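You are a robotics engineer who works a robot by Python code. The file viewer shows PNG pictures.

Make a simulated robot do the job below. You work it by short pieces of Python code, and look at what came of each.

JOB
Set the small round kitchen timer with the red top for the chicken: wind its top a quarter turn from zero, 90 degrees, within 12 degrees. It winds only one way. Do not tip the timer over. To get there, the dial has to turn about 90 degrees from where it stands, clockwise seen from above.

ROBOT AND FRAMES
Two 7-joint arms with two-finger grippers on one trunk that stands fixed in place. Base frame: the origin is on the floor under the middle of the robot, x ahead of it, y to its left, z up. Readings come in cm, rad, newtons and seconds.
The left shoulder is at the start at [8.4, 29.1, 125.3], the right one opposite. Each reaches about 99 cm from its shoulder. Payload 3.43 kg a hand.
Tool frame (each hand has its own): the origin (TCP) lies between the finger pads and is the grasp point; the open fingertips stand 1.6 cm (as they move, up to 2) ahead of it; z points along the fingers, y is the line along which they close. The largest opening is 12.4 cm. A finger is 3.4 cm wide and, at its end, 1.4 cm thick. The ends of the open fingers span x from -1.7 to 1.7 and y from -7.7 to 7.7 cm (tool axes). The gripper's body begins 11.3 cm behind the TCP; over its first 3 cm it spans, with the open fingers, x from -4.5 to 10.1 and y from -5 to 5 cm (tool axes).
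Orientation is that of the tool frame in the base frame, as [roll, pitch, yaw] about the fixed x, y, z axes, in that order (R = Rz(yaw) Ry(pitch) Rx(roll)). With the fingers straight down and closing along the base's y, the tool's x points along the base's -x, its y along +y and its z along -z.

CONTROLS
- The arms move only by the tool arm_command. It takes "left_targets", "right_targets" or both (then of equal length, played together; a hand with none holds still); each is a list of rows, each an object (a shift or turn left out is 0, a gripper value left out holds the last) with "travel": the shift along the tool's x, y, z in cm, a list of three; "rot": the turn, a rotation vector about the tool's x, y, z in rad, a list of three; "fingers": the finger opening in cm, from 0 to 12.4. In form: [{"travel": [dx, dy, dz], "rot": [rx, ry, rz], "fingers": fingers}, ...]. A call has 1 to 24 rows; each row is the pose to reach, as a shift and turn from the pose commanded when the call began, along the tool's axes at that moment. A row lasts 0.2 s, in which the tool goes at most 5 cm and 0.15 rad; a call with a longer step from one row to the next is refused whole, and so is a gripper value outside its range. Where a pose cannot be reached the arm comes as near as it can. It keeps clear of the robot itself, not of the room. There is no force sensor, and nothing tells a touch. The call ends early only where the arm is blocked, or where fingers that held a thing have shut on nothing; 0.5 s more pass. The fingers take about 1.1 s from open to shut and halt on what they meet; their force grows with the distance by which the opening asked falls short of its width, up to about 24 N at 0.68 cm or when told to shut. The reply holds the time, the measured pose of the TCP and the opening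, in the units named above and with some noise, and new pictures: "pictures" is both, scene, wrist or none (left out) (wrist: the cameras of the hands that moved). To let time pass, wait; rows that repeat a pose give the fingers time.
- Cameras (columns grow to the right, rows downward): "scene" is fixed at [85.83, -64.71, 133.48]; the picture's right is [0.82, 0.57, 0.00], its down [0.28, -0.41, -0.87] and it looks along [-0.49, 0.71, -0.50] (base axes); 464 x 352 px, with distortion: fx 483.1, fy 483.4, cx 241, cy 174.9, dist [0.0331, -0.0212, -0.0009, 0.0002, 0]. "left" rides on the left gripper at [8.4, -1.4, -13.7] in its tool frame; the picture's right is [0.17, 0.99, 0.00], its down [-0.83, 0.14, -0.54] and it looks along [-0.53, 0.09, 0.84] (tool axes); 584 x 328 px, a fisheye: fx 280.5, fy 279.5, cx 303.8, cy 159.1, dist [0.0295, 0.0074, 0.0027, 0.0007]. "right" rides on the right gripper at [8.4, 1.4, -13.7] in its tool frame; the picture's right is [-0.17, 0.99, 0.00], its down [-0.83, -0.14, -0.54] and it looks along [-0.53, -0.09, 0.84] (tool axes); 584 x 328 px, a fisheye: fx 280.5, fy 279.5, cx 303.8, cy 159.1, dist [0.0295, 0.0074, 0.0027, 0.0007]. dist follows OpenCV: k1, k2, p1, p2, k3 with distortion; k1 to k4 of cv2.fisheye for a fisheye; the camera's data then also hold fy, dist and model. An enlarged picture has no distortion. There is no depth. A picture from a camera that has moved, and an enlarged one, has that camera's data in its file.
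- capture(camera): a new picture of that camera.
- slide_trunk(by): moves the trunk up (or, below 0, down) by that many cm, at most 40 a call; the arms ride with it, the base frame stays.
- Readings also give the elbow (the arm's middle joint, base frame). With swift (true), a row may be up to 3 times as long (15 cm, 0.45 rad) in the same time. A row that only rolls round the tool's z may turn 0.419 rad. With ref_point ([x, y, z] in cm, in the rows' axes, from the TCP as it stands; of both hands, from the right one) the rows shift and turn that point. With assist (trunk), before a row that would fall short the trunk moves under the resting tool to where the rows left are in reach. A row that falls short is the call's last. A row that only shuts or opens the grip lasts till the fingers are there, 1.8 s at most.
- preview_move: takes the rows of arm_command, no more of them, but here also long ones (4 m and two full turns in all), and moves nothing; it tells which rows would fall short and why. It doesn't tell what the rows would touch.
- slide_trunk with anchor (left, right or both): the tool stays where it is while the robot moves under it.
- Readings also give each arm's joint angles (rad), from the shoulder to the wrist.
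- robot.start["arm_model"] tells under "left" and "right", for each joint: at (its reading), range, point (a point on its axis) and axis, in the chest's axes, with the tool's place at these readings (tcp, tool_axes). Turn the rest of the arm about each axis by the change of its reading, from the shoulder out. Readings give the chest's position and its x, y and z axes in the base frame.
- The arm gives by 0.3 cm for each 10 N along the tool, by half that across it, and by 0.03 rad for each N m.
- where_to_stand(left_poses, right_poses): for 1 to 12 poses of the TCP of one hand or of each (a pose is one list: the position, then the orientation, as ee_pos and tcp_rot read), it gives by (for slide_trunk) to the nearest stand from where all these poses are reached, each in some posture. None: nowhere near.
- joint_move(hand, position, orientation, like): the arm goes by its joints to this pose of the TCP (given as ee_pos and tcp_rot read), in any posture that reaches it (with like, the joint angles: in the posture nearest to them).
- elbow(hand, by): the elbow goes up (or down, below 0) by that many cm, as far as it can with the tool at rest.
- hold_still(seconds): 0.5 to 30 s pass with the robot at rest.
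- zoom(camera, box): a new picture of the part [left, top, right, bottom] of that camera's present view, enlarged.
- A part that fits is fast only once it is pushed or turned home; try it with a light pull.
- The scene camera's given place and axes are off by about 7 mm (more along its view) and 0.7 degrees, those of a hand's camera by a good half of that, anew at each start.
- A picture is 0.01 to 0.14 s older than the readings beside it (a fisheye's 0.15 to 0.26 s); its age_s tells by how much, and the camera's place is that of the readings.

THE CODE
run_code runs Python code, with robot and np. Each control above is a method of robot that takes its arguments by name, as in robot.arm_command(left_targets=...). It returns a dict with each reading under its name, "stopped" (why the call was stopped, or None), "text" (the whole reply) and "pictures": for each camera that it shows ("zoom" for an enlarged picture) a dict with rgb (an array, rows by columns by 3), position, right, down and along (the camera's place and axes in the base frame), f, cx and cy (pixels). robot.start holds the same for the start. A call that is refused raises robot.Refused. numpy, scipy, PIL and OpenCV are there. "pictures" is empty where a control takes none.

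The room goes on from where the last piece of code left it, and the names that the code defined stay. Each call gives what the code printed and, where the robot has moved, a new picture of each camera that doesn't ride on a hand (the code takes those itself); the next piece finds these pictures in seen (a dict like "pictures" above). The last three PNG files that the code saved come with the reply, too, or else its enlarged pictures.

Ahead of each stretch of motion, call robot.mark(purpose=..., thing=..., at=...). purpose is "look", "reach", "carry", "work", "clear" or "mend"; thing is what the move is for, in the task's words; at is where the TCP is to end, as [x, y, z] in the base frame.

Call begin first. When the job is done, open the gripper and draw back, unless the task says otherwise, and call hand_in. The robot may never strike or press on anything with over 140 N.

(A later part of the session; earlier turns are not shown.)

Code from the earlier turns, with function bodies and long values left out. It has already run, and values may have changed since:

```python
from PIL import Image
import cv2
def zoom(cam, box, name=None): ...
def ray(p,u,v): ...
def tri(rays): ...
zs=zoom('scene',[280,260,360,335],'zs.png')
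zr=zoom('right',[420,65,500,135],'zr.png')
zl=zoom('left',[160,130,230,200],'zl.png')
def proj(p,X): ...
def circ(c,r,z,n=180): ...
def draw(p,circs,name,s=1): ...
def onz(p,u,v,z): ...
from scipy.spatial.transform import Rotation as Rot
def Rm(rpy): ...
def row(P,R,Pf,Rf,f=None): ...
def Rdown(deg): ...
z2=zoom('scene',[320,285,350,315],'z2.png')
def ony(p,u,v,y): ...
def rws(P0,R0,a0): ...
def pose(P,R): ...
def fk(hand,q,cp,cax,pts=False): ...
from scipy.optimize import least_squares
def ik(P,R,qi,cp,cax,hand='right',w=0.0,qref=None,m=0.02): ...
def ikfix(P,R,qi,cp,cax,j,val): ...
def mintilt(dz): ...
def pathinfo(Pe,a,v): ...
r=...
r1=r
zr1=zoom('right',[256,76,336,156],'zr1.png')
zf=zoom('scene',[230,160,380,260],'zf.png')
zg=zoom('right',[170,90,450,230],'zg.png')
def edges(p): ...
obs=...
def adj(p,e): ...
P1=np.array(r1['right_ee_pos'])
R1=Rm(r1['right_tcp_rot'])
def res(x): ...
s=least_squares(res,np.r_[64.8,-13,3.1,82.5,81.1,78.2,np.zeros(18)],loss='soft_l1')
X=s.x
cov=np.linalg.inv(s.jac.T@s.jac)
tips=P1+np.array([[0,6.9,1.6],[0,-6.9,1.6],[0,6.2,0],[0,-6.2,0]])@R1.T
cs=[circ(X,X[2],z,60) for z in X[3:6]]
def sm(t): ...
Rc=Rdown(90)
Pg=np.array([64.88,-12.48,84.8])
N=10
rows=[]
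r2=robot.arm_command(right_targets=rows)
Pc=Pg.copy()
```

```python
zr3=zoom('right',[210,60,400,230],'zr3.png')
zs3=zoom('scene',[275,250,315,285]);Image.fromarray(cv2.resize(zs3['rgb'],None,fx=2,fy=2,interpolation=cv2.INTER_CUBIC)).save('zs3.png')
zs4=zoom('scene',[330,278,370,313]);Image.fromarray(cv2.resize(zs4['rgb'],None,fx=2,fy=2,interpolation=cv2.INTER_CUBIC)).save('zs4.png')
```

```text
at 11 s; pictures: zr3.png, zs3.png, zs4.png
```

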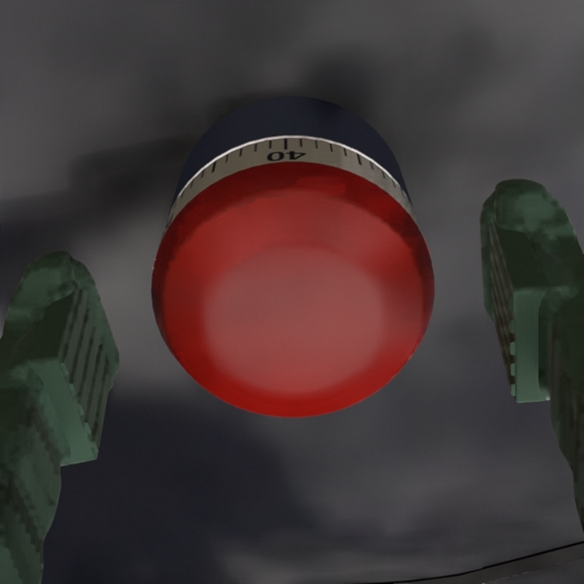

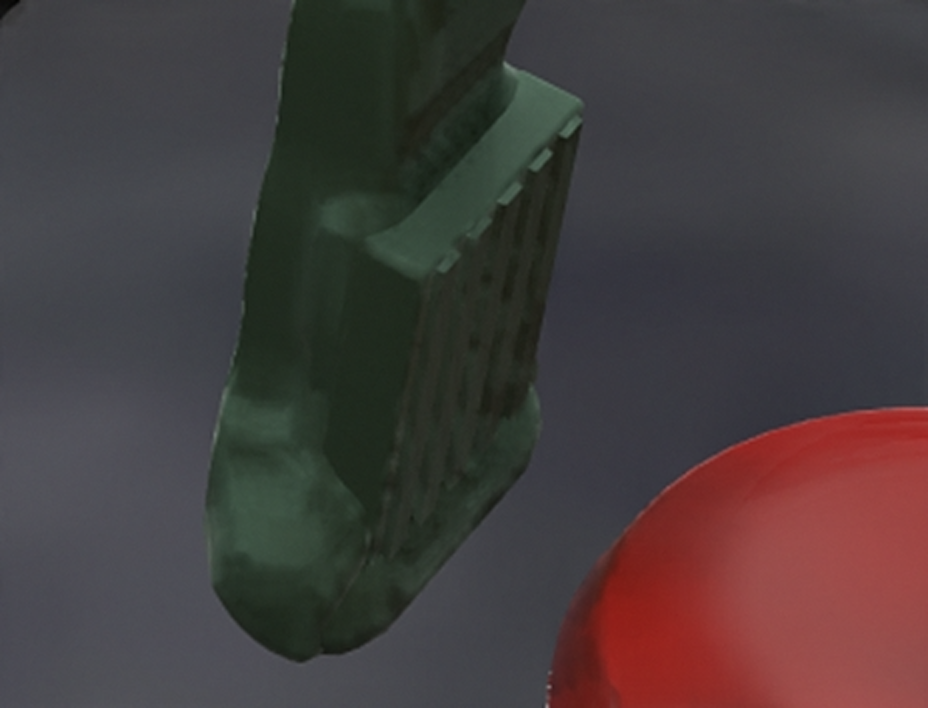

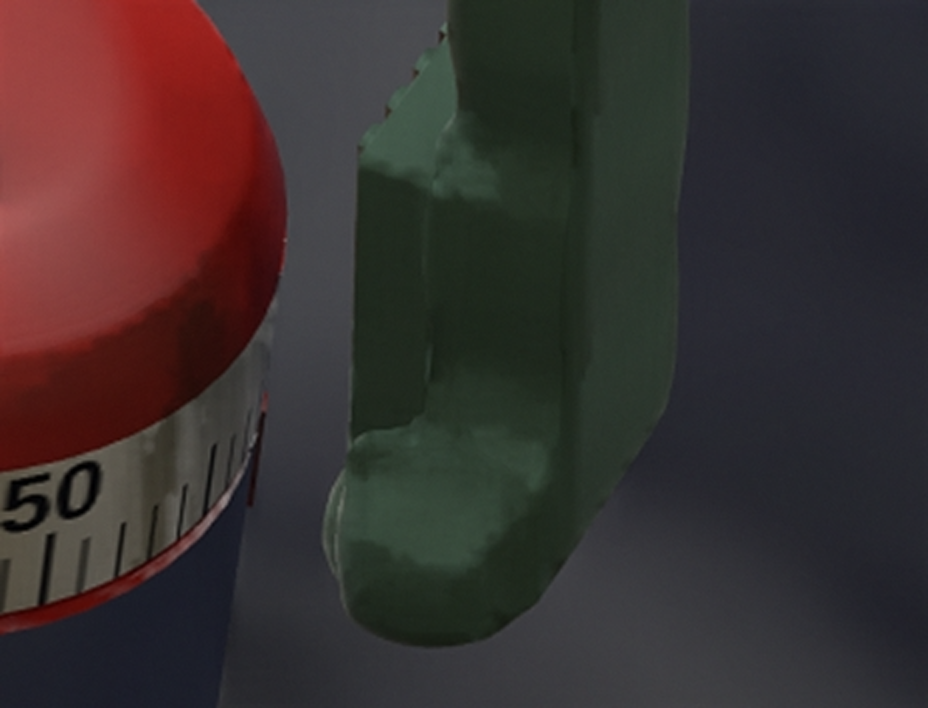

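```python
P2=np.array(r2['right_ee_pos']);R2=Rm(r2['right_tcp_rot'])
obs['zr3']=(zr3,'r',{0:edges(zr3)[0][::12],1:[(288,137),(215,160),(182,196),(360,154),(400,190)],2:[(290,96),(220,121),(190,158),(360,117),(390,152)]})
corn=[(zs3,'s',(1,1),(214,138.5)),(zs3,'s',(-1,1),(291.5,51.5)),(zs4,'s',(1,-1),(179,81.5)),(zr3,'r',(1,1),(514,290)),(zr3,'r',(-1,1),(516,402)),(zr3,'r',(1,-1),(56,359)),(zr3,'r',(-1,-1),(97,459))]
def res2(x):
    out=list(res(x[:24]));E={'s':x[6:12],'r':x[12:18]}
    for p,c,(sx,sy),(u,v) in corn:
        W=P2+R2@np.array([sx*x[24],sy*x[25],x[26]]);o,d=ray(adj(p,E[c]),u,v)
        out+=list(np.cross(W-o,d)/0.05)
    return np.array(out)
s=least_squares(res2,np.r_[X[:24],1.3,4.2,-1.5],loss='soft_l1');X=s.x;cov=np.linalg.inv(s.jac.T@s.jac)
print(X[:6],np.sqrt(np.diag(cov))[:6],s.cost,X[24:]);print(s.fun[-21:].reshape(7,3)*.05)
with np.printoptions(precision=4): print(X[6:24].reshape(3,6))
print('timer - tcp',X[:2]-P2[:2])
# lowest point of finger ends, seen in the scene camera
for p,(u,v) in ((zs3,(150,330)),(zs4,(217,323))):
    o,d=ray(adj(p,X[6:12]),u,v);o=R2.T@(o-P2);d=R2.T@d
    for xx in (1.2,1.6): print(o+d*(xx-o[0])/d[0])
def az(p,E,u,v,c=None):
    c=X[:2] if c is None else c
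    o,d=ray(adj(p,E),u,v);oo=o[:2]-c;A=d[:2]@d[:2];B=oo@d[:2];C=oo@oo-X[2]**2
    t=(-B-np.sqrt(max(B*B-A*C,0)))/A;W=o+t*d
    return round(float(np.degrees(np.arctan2(W[1]-c[1],W[0]-c[0]))),1),round(float(W[2]),2)
print('40',az(zs,X[6:12],174,205),az(zr3,X[12:18],286,143),'50',az(zs,X[6:12],276.5,218))
```

```text
[ 64.77 -12.61   3.04  83.89  82.44  79.21] [0.03 0.07 0.04 0.4  0.4  0.42] 13.637353476890116 [ 1.19  4.04 -2.36]
[[ 0.01 -0.   -0.01]
 [-0.    0.01  0.01]
 [-0.01 -0.02 -0.02]
 [-0.   -0.   -0.  ]
 [ 0.01 -0.   -0.  ]
 [ 0.01 -0.01  0.  ]
 [ 0.    0.02  0.02]]
[[ 0.071  -0.2785  0.9875  0.008   0.0045 -0.0066]
 [-0.2235  0.1274 -0.3567  0.0023  0.0091  0.0043]
 [-0.1404 -0.3224  0.2356  0.002  -0.0041 -0.    ]]
timer - tcp [-0.05  0.13]
[1.2  4.83 1.68]
[1.6  4.62 1.28]
[ 1.2  -5.1   1.54]
[ 1.6  -5.23  1.14]
40 (-96.4, 82.76) (-97.4, 82.73) 50 (-35.5, 82.79)
at 11 s; pictures: none, as the robot has not moved
```

```python
dP=np.array([-0.05,0.13,-0.55])
rows=[row(Pc+dP*.6,Rc,Pc,Rc,7.6),row(Pc+dP,Rc,Pc,Rc,6.8),row(Pc+dP,Rc,Pc,Rc,5.0)]
r3=robot.arm_command(right_targets=rows);print(r3['text']);Pc=Pc+dP
zr4=zoom('right',[210,60,400,230],'zr4.png')
zs5=zoom('scene',[280,260,360,335]);Image.fromarray(cv2.resize(zs5['rgb'],None,fx=2,fy=2,interpolation=cv2.INTER_CUBIC)).save('zs5.png')
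```

```text
clock: 12.6
left_ee_pos: [43.07, 5.11, 107.61]
left_tcp_rot: [3.141, -0.001, 3.141]
left_opening: 12.4
left_joint angles: [2.679, 0.185, -1.763, 2.04, -1.229, 0.469, -2.829]
left_elbow: [41.2, 32.94, 146.0]
right_ee_pos: [64.68, -12.47, 84.27]
right_tcp_rot: [3.14, 0.0, -1.573]
right_opening: 6.16
right_joint angles: [2.232, 0.11, -2.18, 1.25, -1.037, 0.307, 1.183]
right_elbow: [47.08, -30.64, 129.01]
right joints allow a turn about the tool's z of: [2.094, -4.363]
trunk travel left (down, up): [-41.0, 18.1]
chest position: [6.8, -0.02, 126.44]
chest axes: [[0.8638, 0.0, -0.5038], [0.0, 1.0, 0.0], [0.5038, 0.0, 0.8638]]
at 13 s; pictures: scene, zr4.png, zs5.png
```

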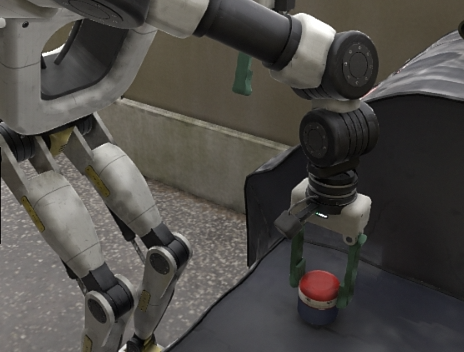

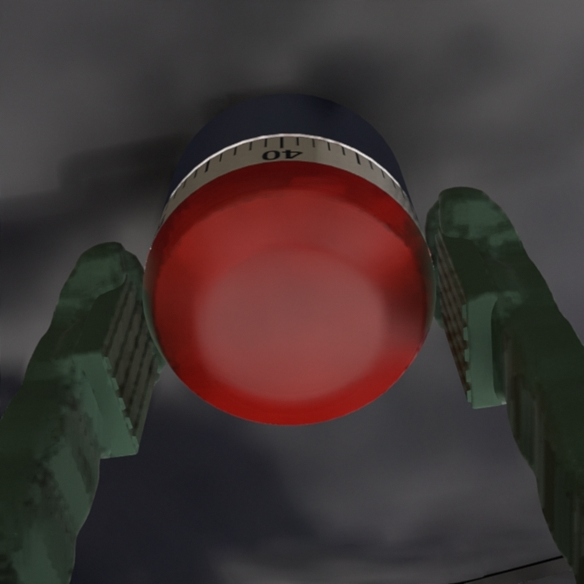

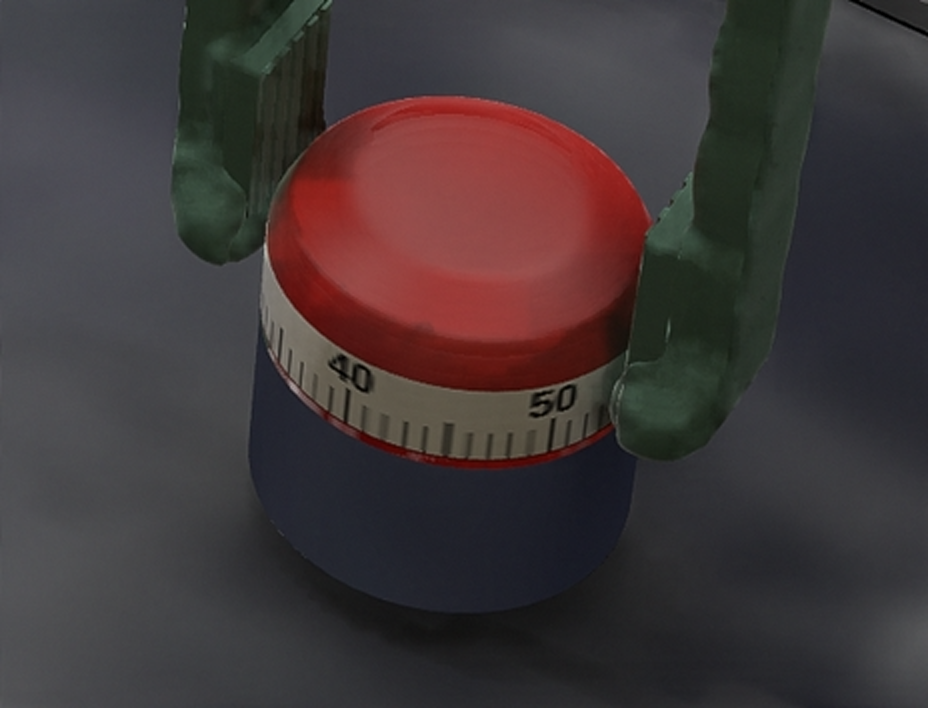

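```python
robot.mark(purpose="work",thing="the kitchen timer's red top",at=[64.7,-12.5,84.0])
dn=np.array([0,0,-0.35])
angs=[0,2,7,14,22,30,38,43,45]
rows=[row(Pc+dn*(0.6 if i==0 else 1),Rdown(90-a),Pc,Rc) for i,a in enumerate(angs)]
r4=robot.arm_command(right_targets=rows);print(r4['text']);Pc=Pc+dn;Rc=Rdown(45)
zr5=zoom('right',[210,60,400,230],'zr5.png')
zs6=zoom('scene',[280,260,360,335]);Image.fromarray(cv2.resize(zs6['rgb'],None,fx=2,fy=2,interpolation=cv2.INTER_CUBIC)).save('zs6.png')
z7=zoom('scene',[320,285,350,315],'z7.png')
```

```text
clock: 14.7
left_ee_pos: [43.05, 5.09, 107.62]
left_tcp_rot: [3.141, -0.001, 3.141]
left_opening: 12.4
left_joint angles: [2.681, 0.185, -1.763, 2.04, -1.23, 0.471, -2.829]
left_elbow: [40.87, 33.27, 146.11]
right_ee_pos: [64.91, -12.52, 84.31]
right_tcp_rot: [3.141, 0.001, -2.353]
right_opening: 6.16
right_joint angles: [2.154, 0.147, -2.011, 1.204, -1.182, 0.202, 1.868]
right_elbow: [46.92, -31.7, 126.18]
right joints allow a turn about the tool's z of: [1.222, -5.236]
trunk travel left (down, up): [-41.0, 18.1]
chest position: [6.79, -0.04, 126.39]
chest axes: [[0.8636, 0.0001, -0.5042], [0.0, 1.0, 0.0001], [0.5042, -0.0001, 0.8636]]
at 15 s; pictures: scene, zr5.png, zs6.png, z7.png
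```

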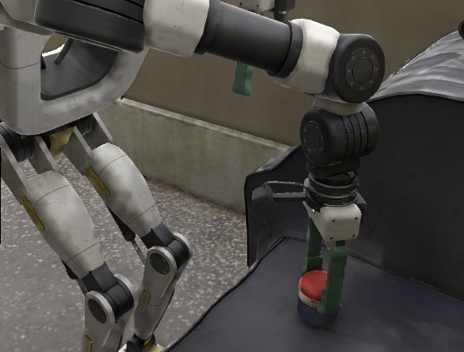

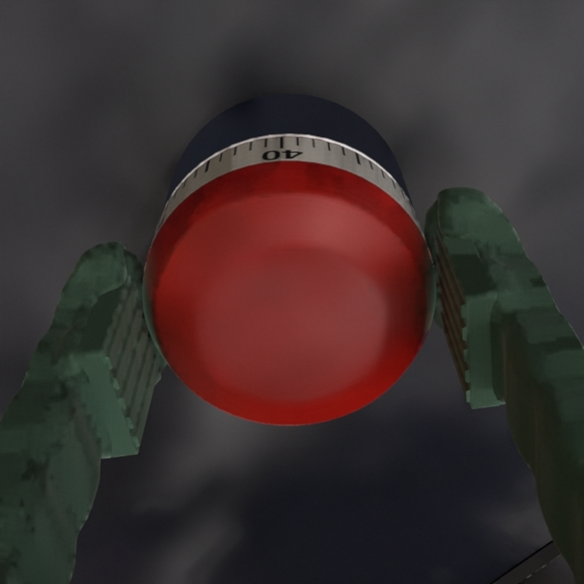

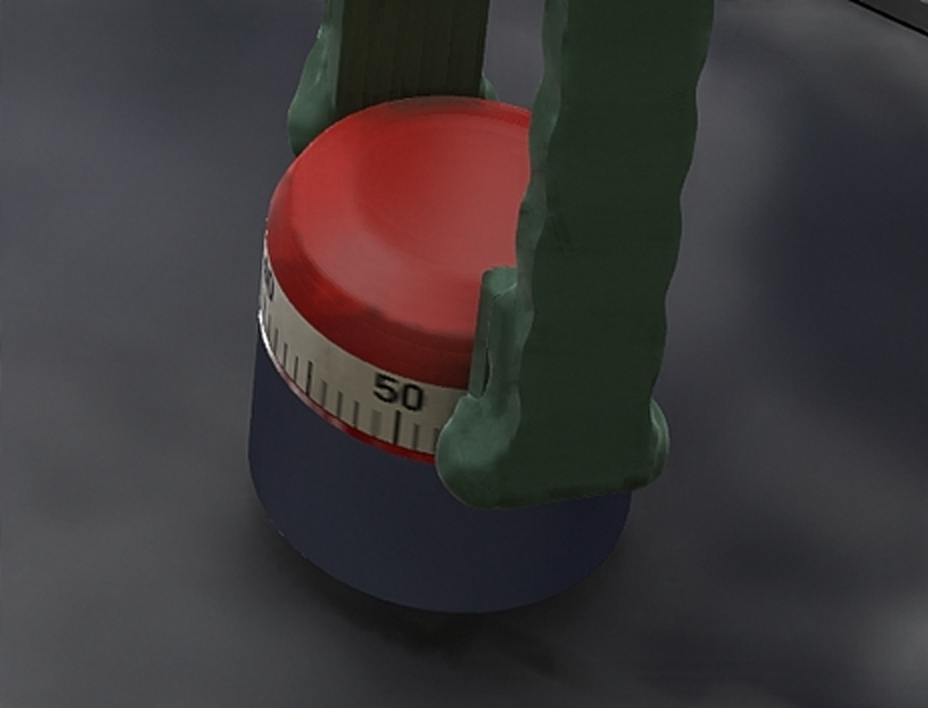

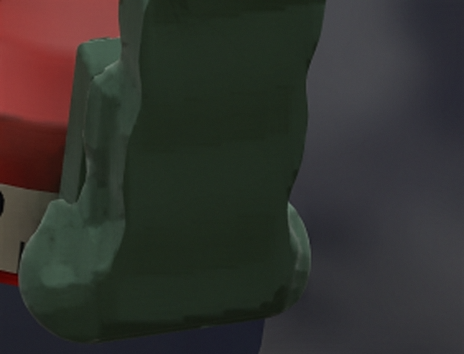

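```python
angs=[2,7,14,22,30,38,43.5,45.5]
rows=[row(Pc,Rdown(45-a),Pc,Rc) for a in angs]
r5=robot.arm_command(right_targets=rows);print(r5['text']);Rc=Rdown(-0.5)
zr6=zoom('right',[210,60,400,230],'zr6.png')
zs7=zoom('scene',[280,260,360,335]);Image.fromarray(cv2.resize(zs7['rgb'],None,fx=2,fy=2,interpolation=cv2.INTER_CUBIC)).save('zs7.png')
z8=zoom('scene',[320,285,350,315]);Image.fromarray(np.hstack([z2['rgb'],z8['rgb']])).save('z8.png')
```

```text
clock: 16.5
left_ee_pos: [43.02, 5.09, 107.63]
left_tcp_rot: [3.141, -0.001, 3.141]
left_opening: 12.4
left_joint angles: [2.679, 0.185, -1.763, 2.04, -1.23, 0.471, -2.829]
left_elbow: [40.87, 33.27, 146.11]
right_ee_pos: [64.95, -12.65, 84.26]
right_tcp_rot: [-3.141, 0.004, 3.135]
right_opening: 6.16
right_joint angles: [2.079, 0.171, -1.852, 1.166, -1.299, 0.089, 2.588]
right_elbow: [46.64, -32.69, 123.49]
right joints allow a turn about the tool's z of: [0.524, -5.934]
trunk travel left (down, up): [-41.0, 18.1]
chest position: [6.62, -0.12, 126.41]
chest axes: [[0.8638, 0.0001, -0.5038], [0.0, 1.0, 0.0002], [0.5038, -0.0001, 0.8638]]
at 16 s; pictures: scene, zr6.png, zs7.png, z8.png
```

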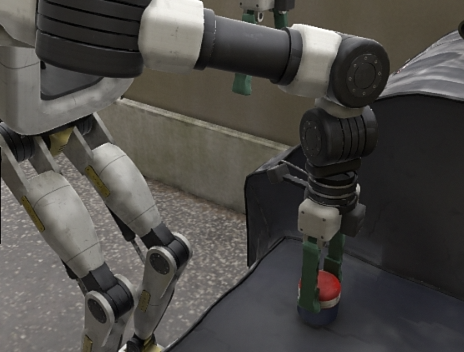

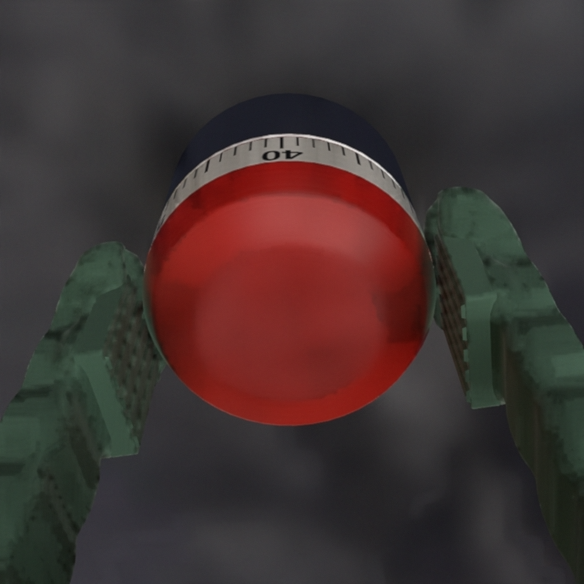

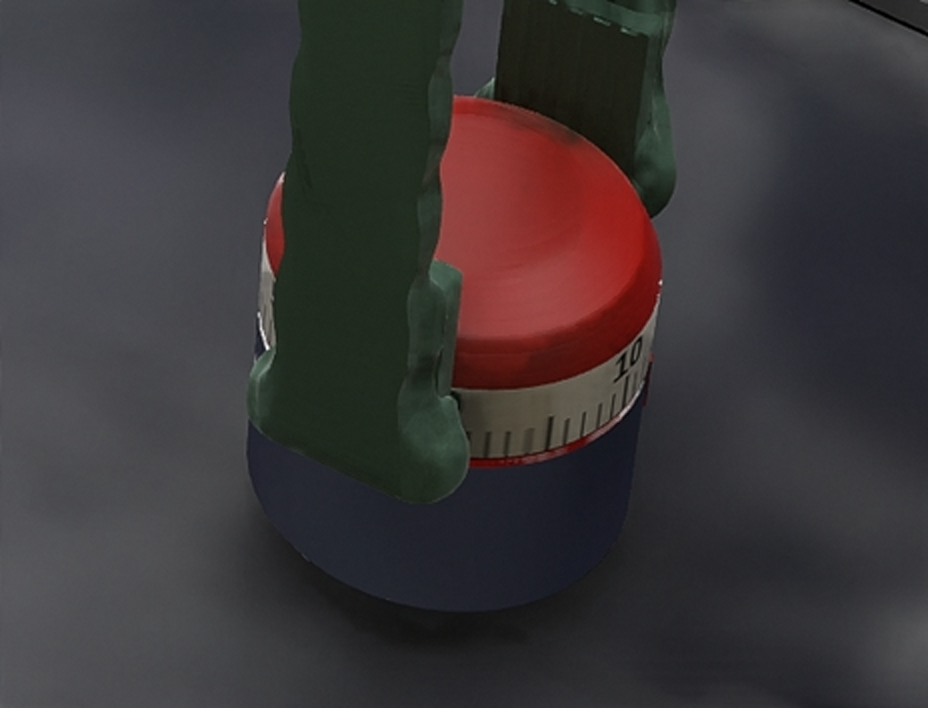

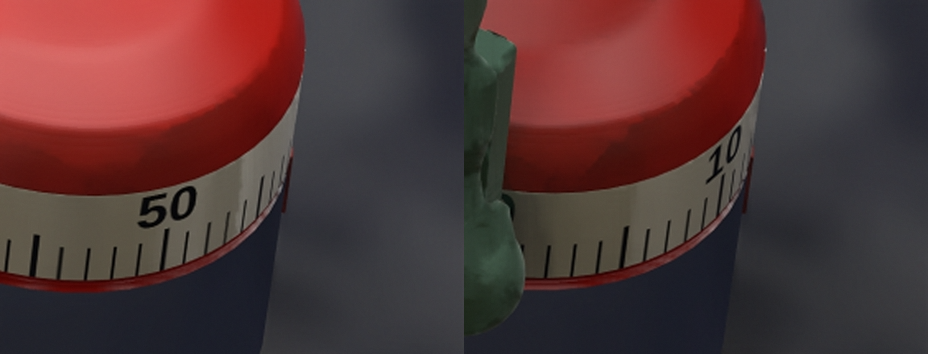

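```python
rows=[row(Pc+[0,0,0.3],Rc,Pc,Rc,6.6),row(Pc+[0,0,0.3],Rc,Pc,Rc,9.0)]
N=8
for i in range(1,N+1):
    t=i/N;rows.append(row(Pc+[-2*sm((t-.4)/.6),-4*sm((t-.4)/.6),0.3+15*sm(t)],Rc,Pc,Rc,9+3.4*sm(t/0.6)))
pv=robot.preview_move(right_targets=rows)['text'];print(pv)
if 'fall short' not in pv:
    robot.mark(purpose="clear",thing="the kitchen timer",at=(Pc+[-2,-4,15.3]).tolist())
    r6=robot.arm_command(right_targets=rows);print(r6['text'])
    zr7=zoom('right',[230,60,390,200],'zr7.png')
    zs8=zoom('scene',[280,260,360,335]);Image.fromarray(cv2.resize(zs8['rgb'],None,fx=2,fy=2,interpolation=cv2.INTER_CUBIC)).save('zs8.png')
    z9=zoom('scene',[320,285,350,315]);Image.fromarray(np.hstack([z2['rgb'],z9['rgb']])).save('z9.png')
```

```text
every row is in reach
clock: 19.3
left_ee_pos: [43.07, 5.1, 107.59]
left_tcp_rot: [3.141, -0.001, 3.141]
left_opening: 12.4
left_joint angles: [2.677, 0.183, -1.763, 2.04, -1.229, 0.469, -2.829]
left_elbow: [40.98, 33.11, 145.71]
right_ee_pos: [62.88, -16.53, 99.15]
right_tcp_rot: [3.14, 0.004, 3.133]
right_opening: 12.39
right_joint angles: [2.463, 0.284, -2.019, 1.475, -1.262, 0.377, 2.749]
right_elbow: [44.35, -36.92, 137.58]
right joints allow a turn about the tool's z of: [0.175, -5.934]
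trunk travel left (down, up): [-41.0, 18.1]
chest position: [6.68, -0.1, 126.45]
chest axes: [[0.8638, 0.0, -0.5038], [0.0001, 1.0, 0.0], [0.5038, -0.0001, 0.8638]]
at 19 s; pictures: scene, zr7.png, zs8.png, z9.png
```

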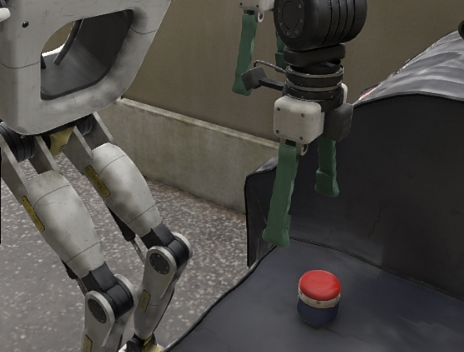

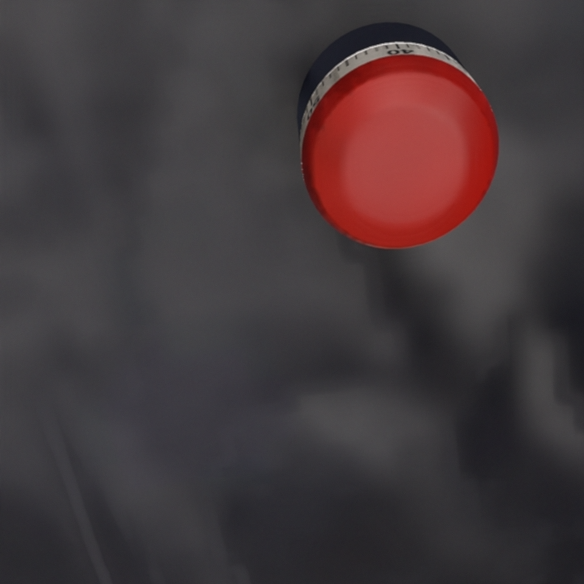

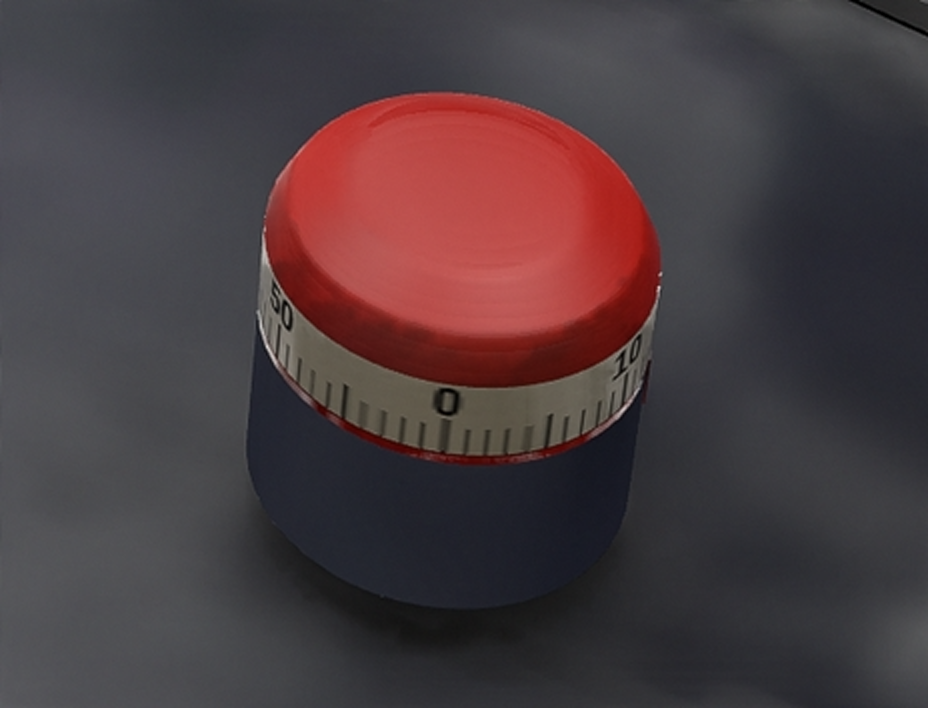

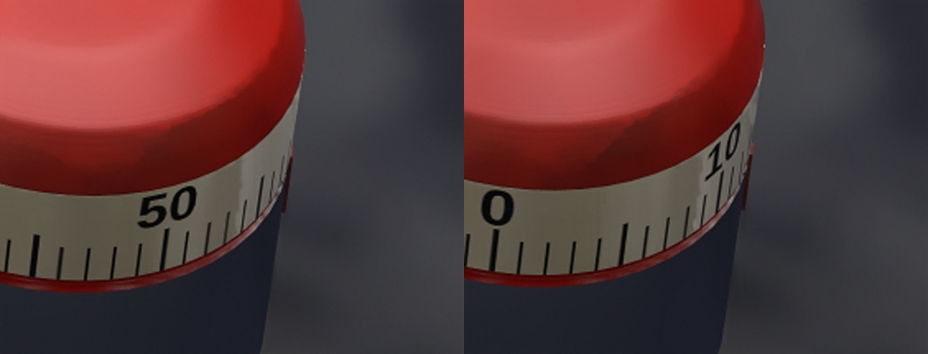

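Request:
hand_in()

```text
Handed in.
```

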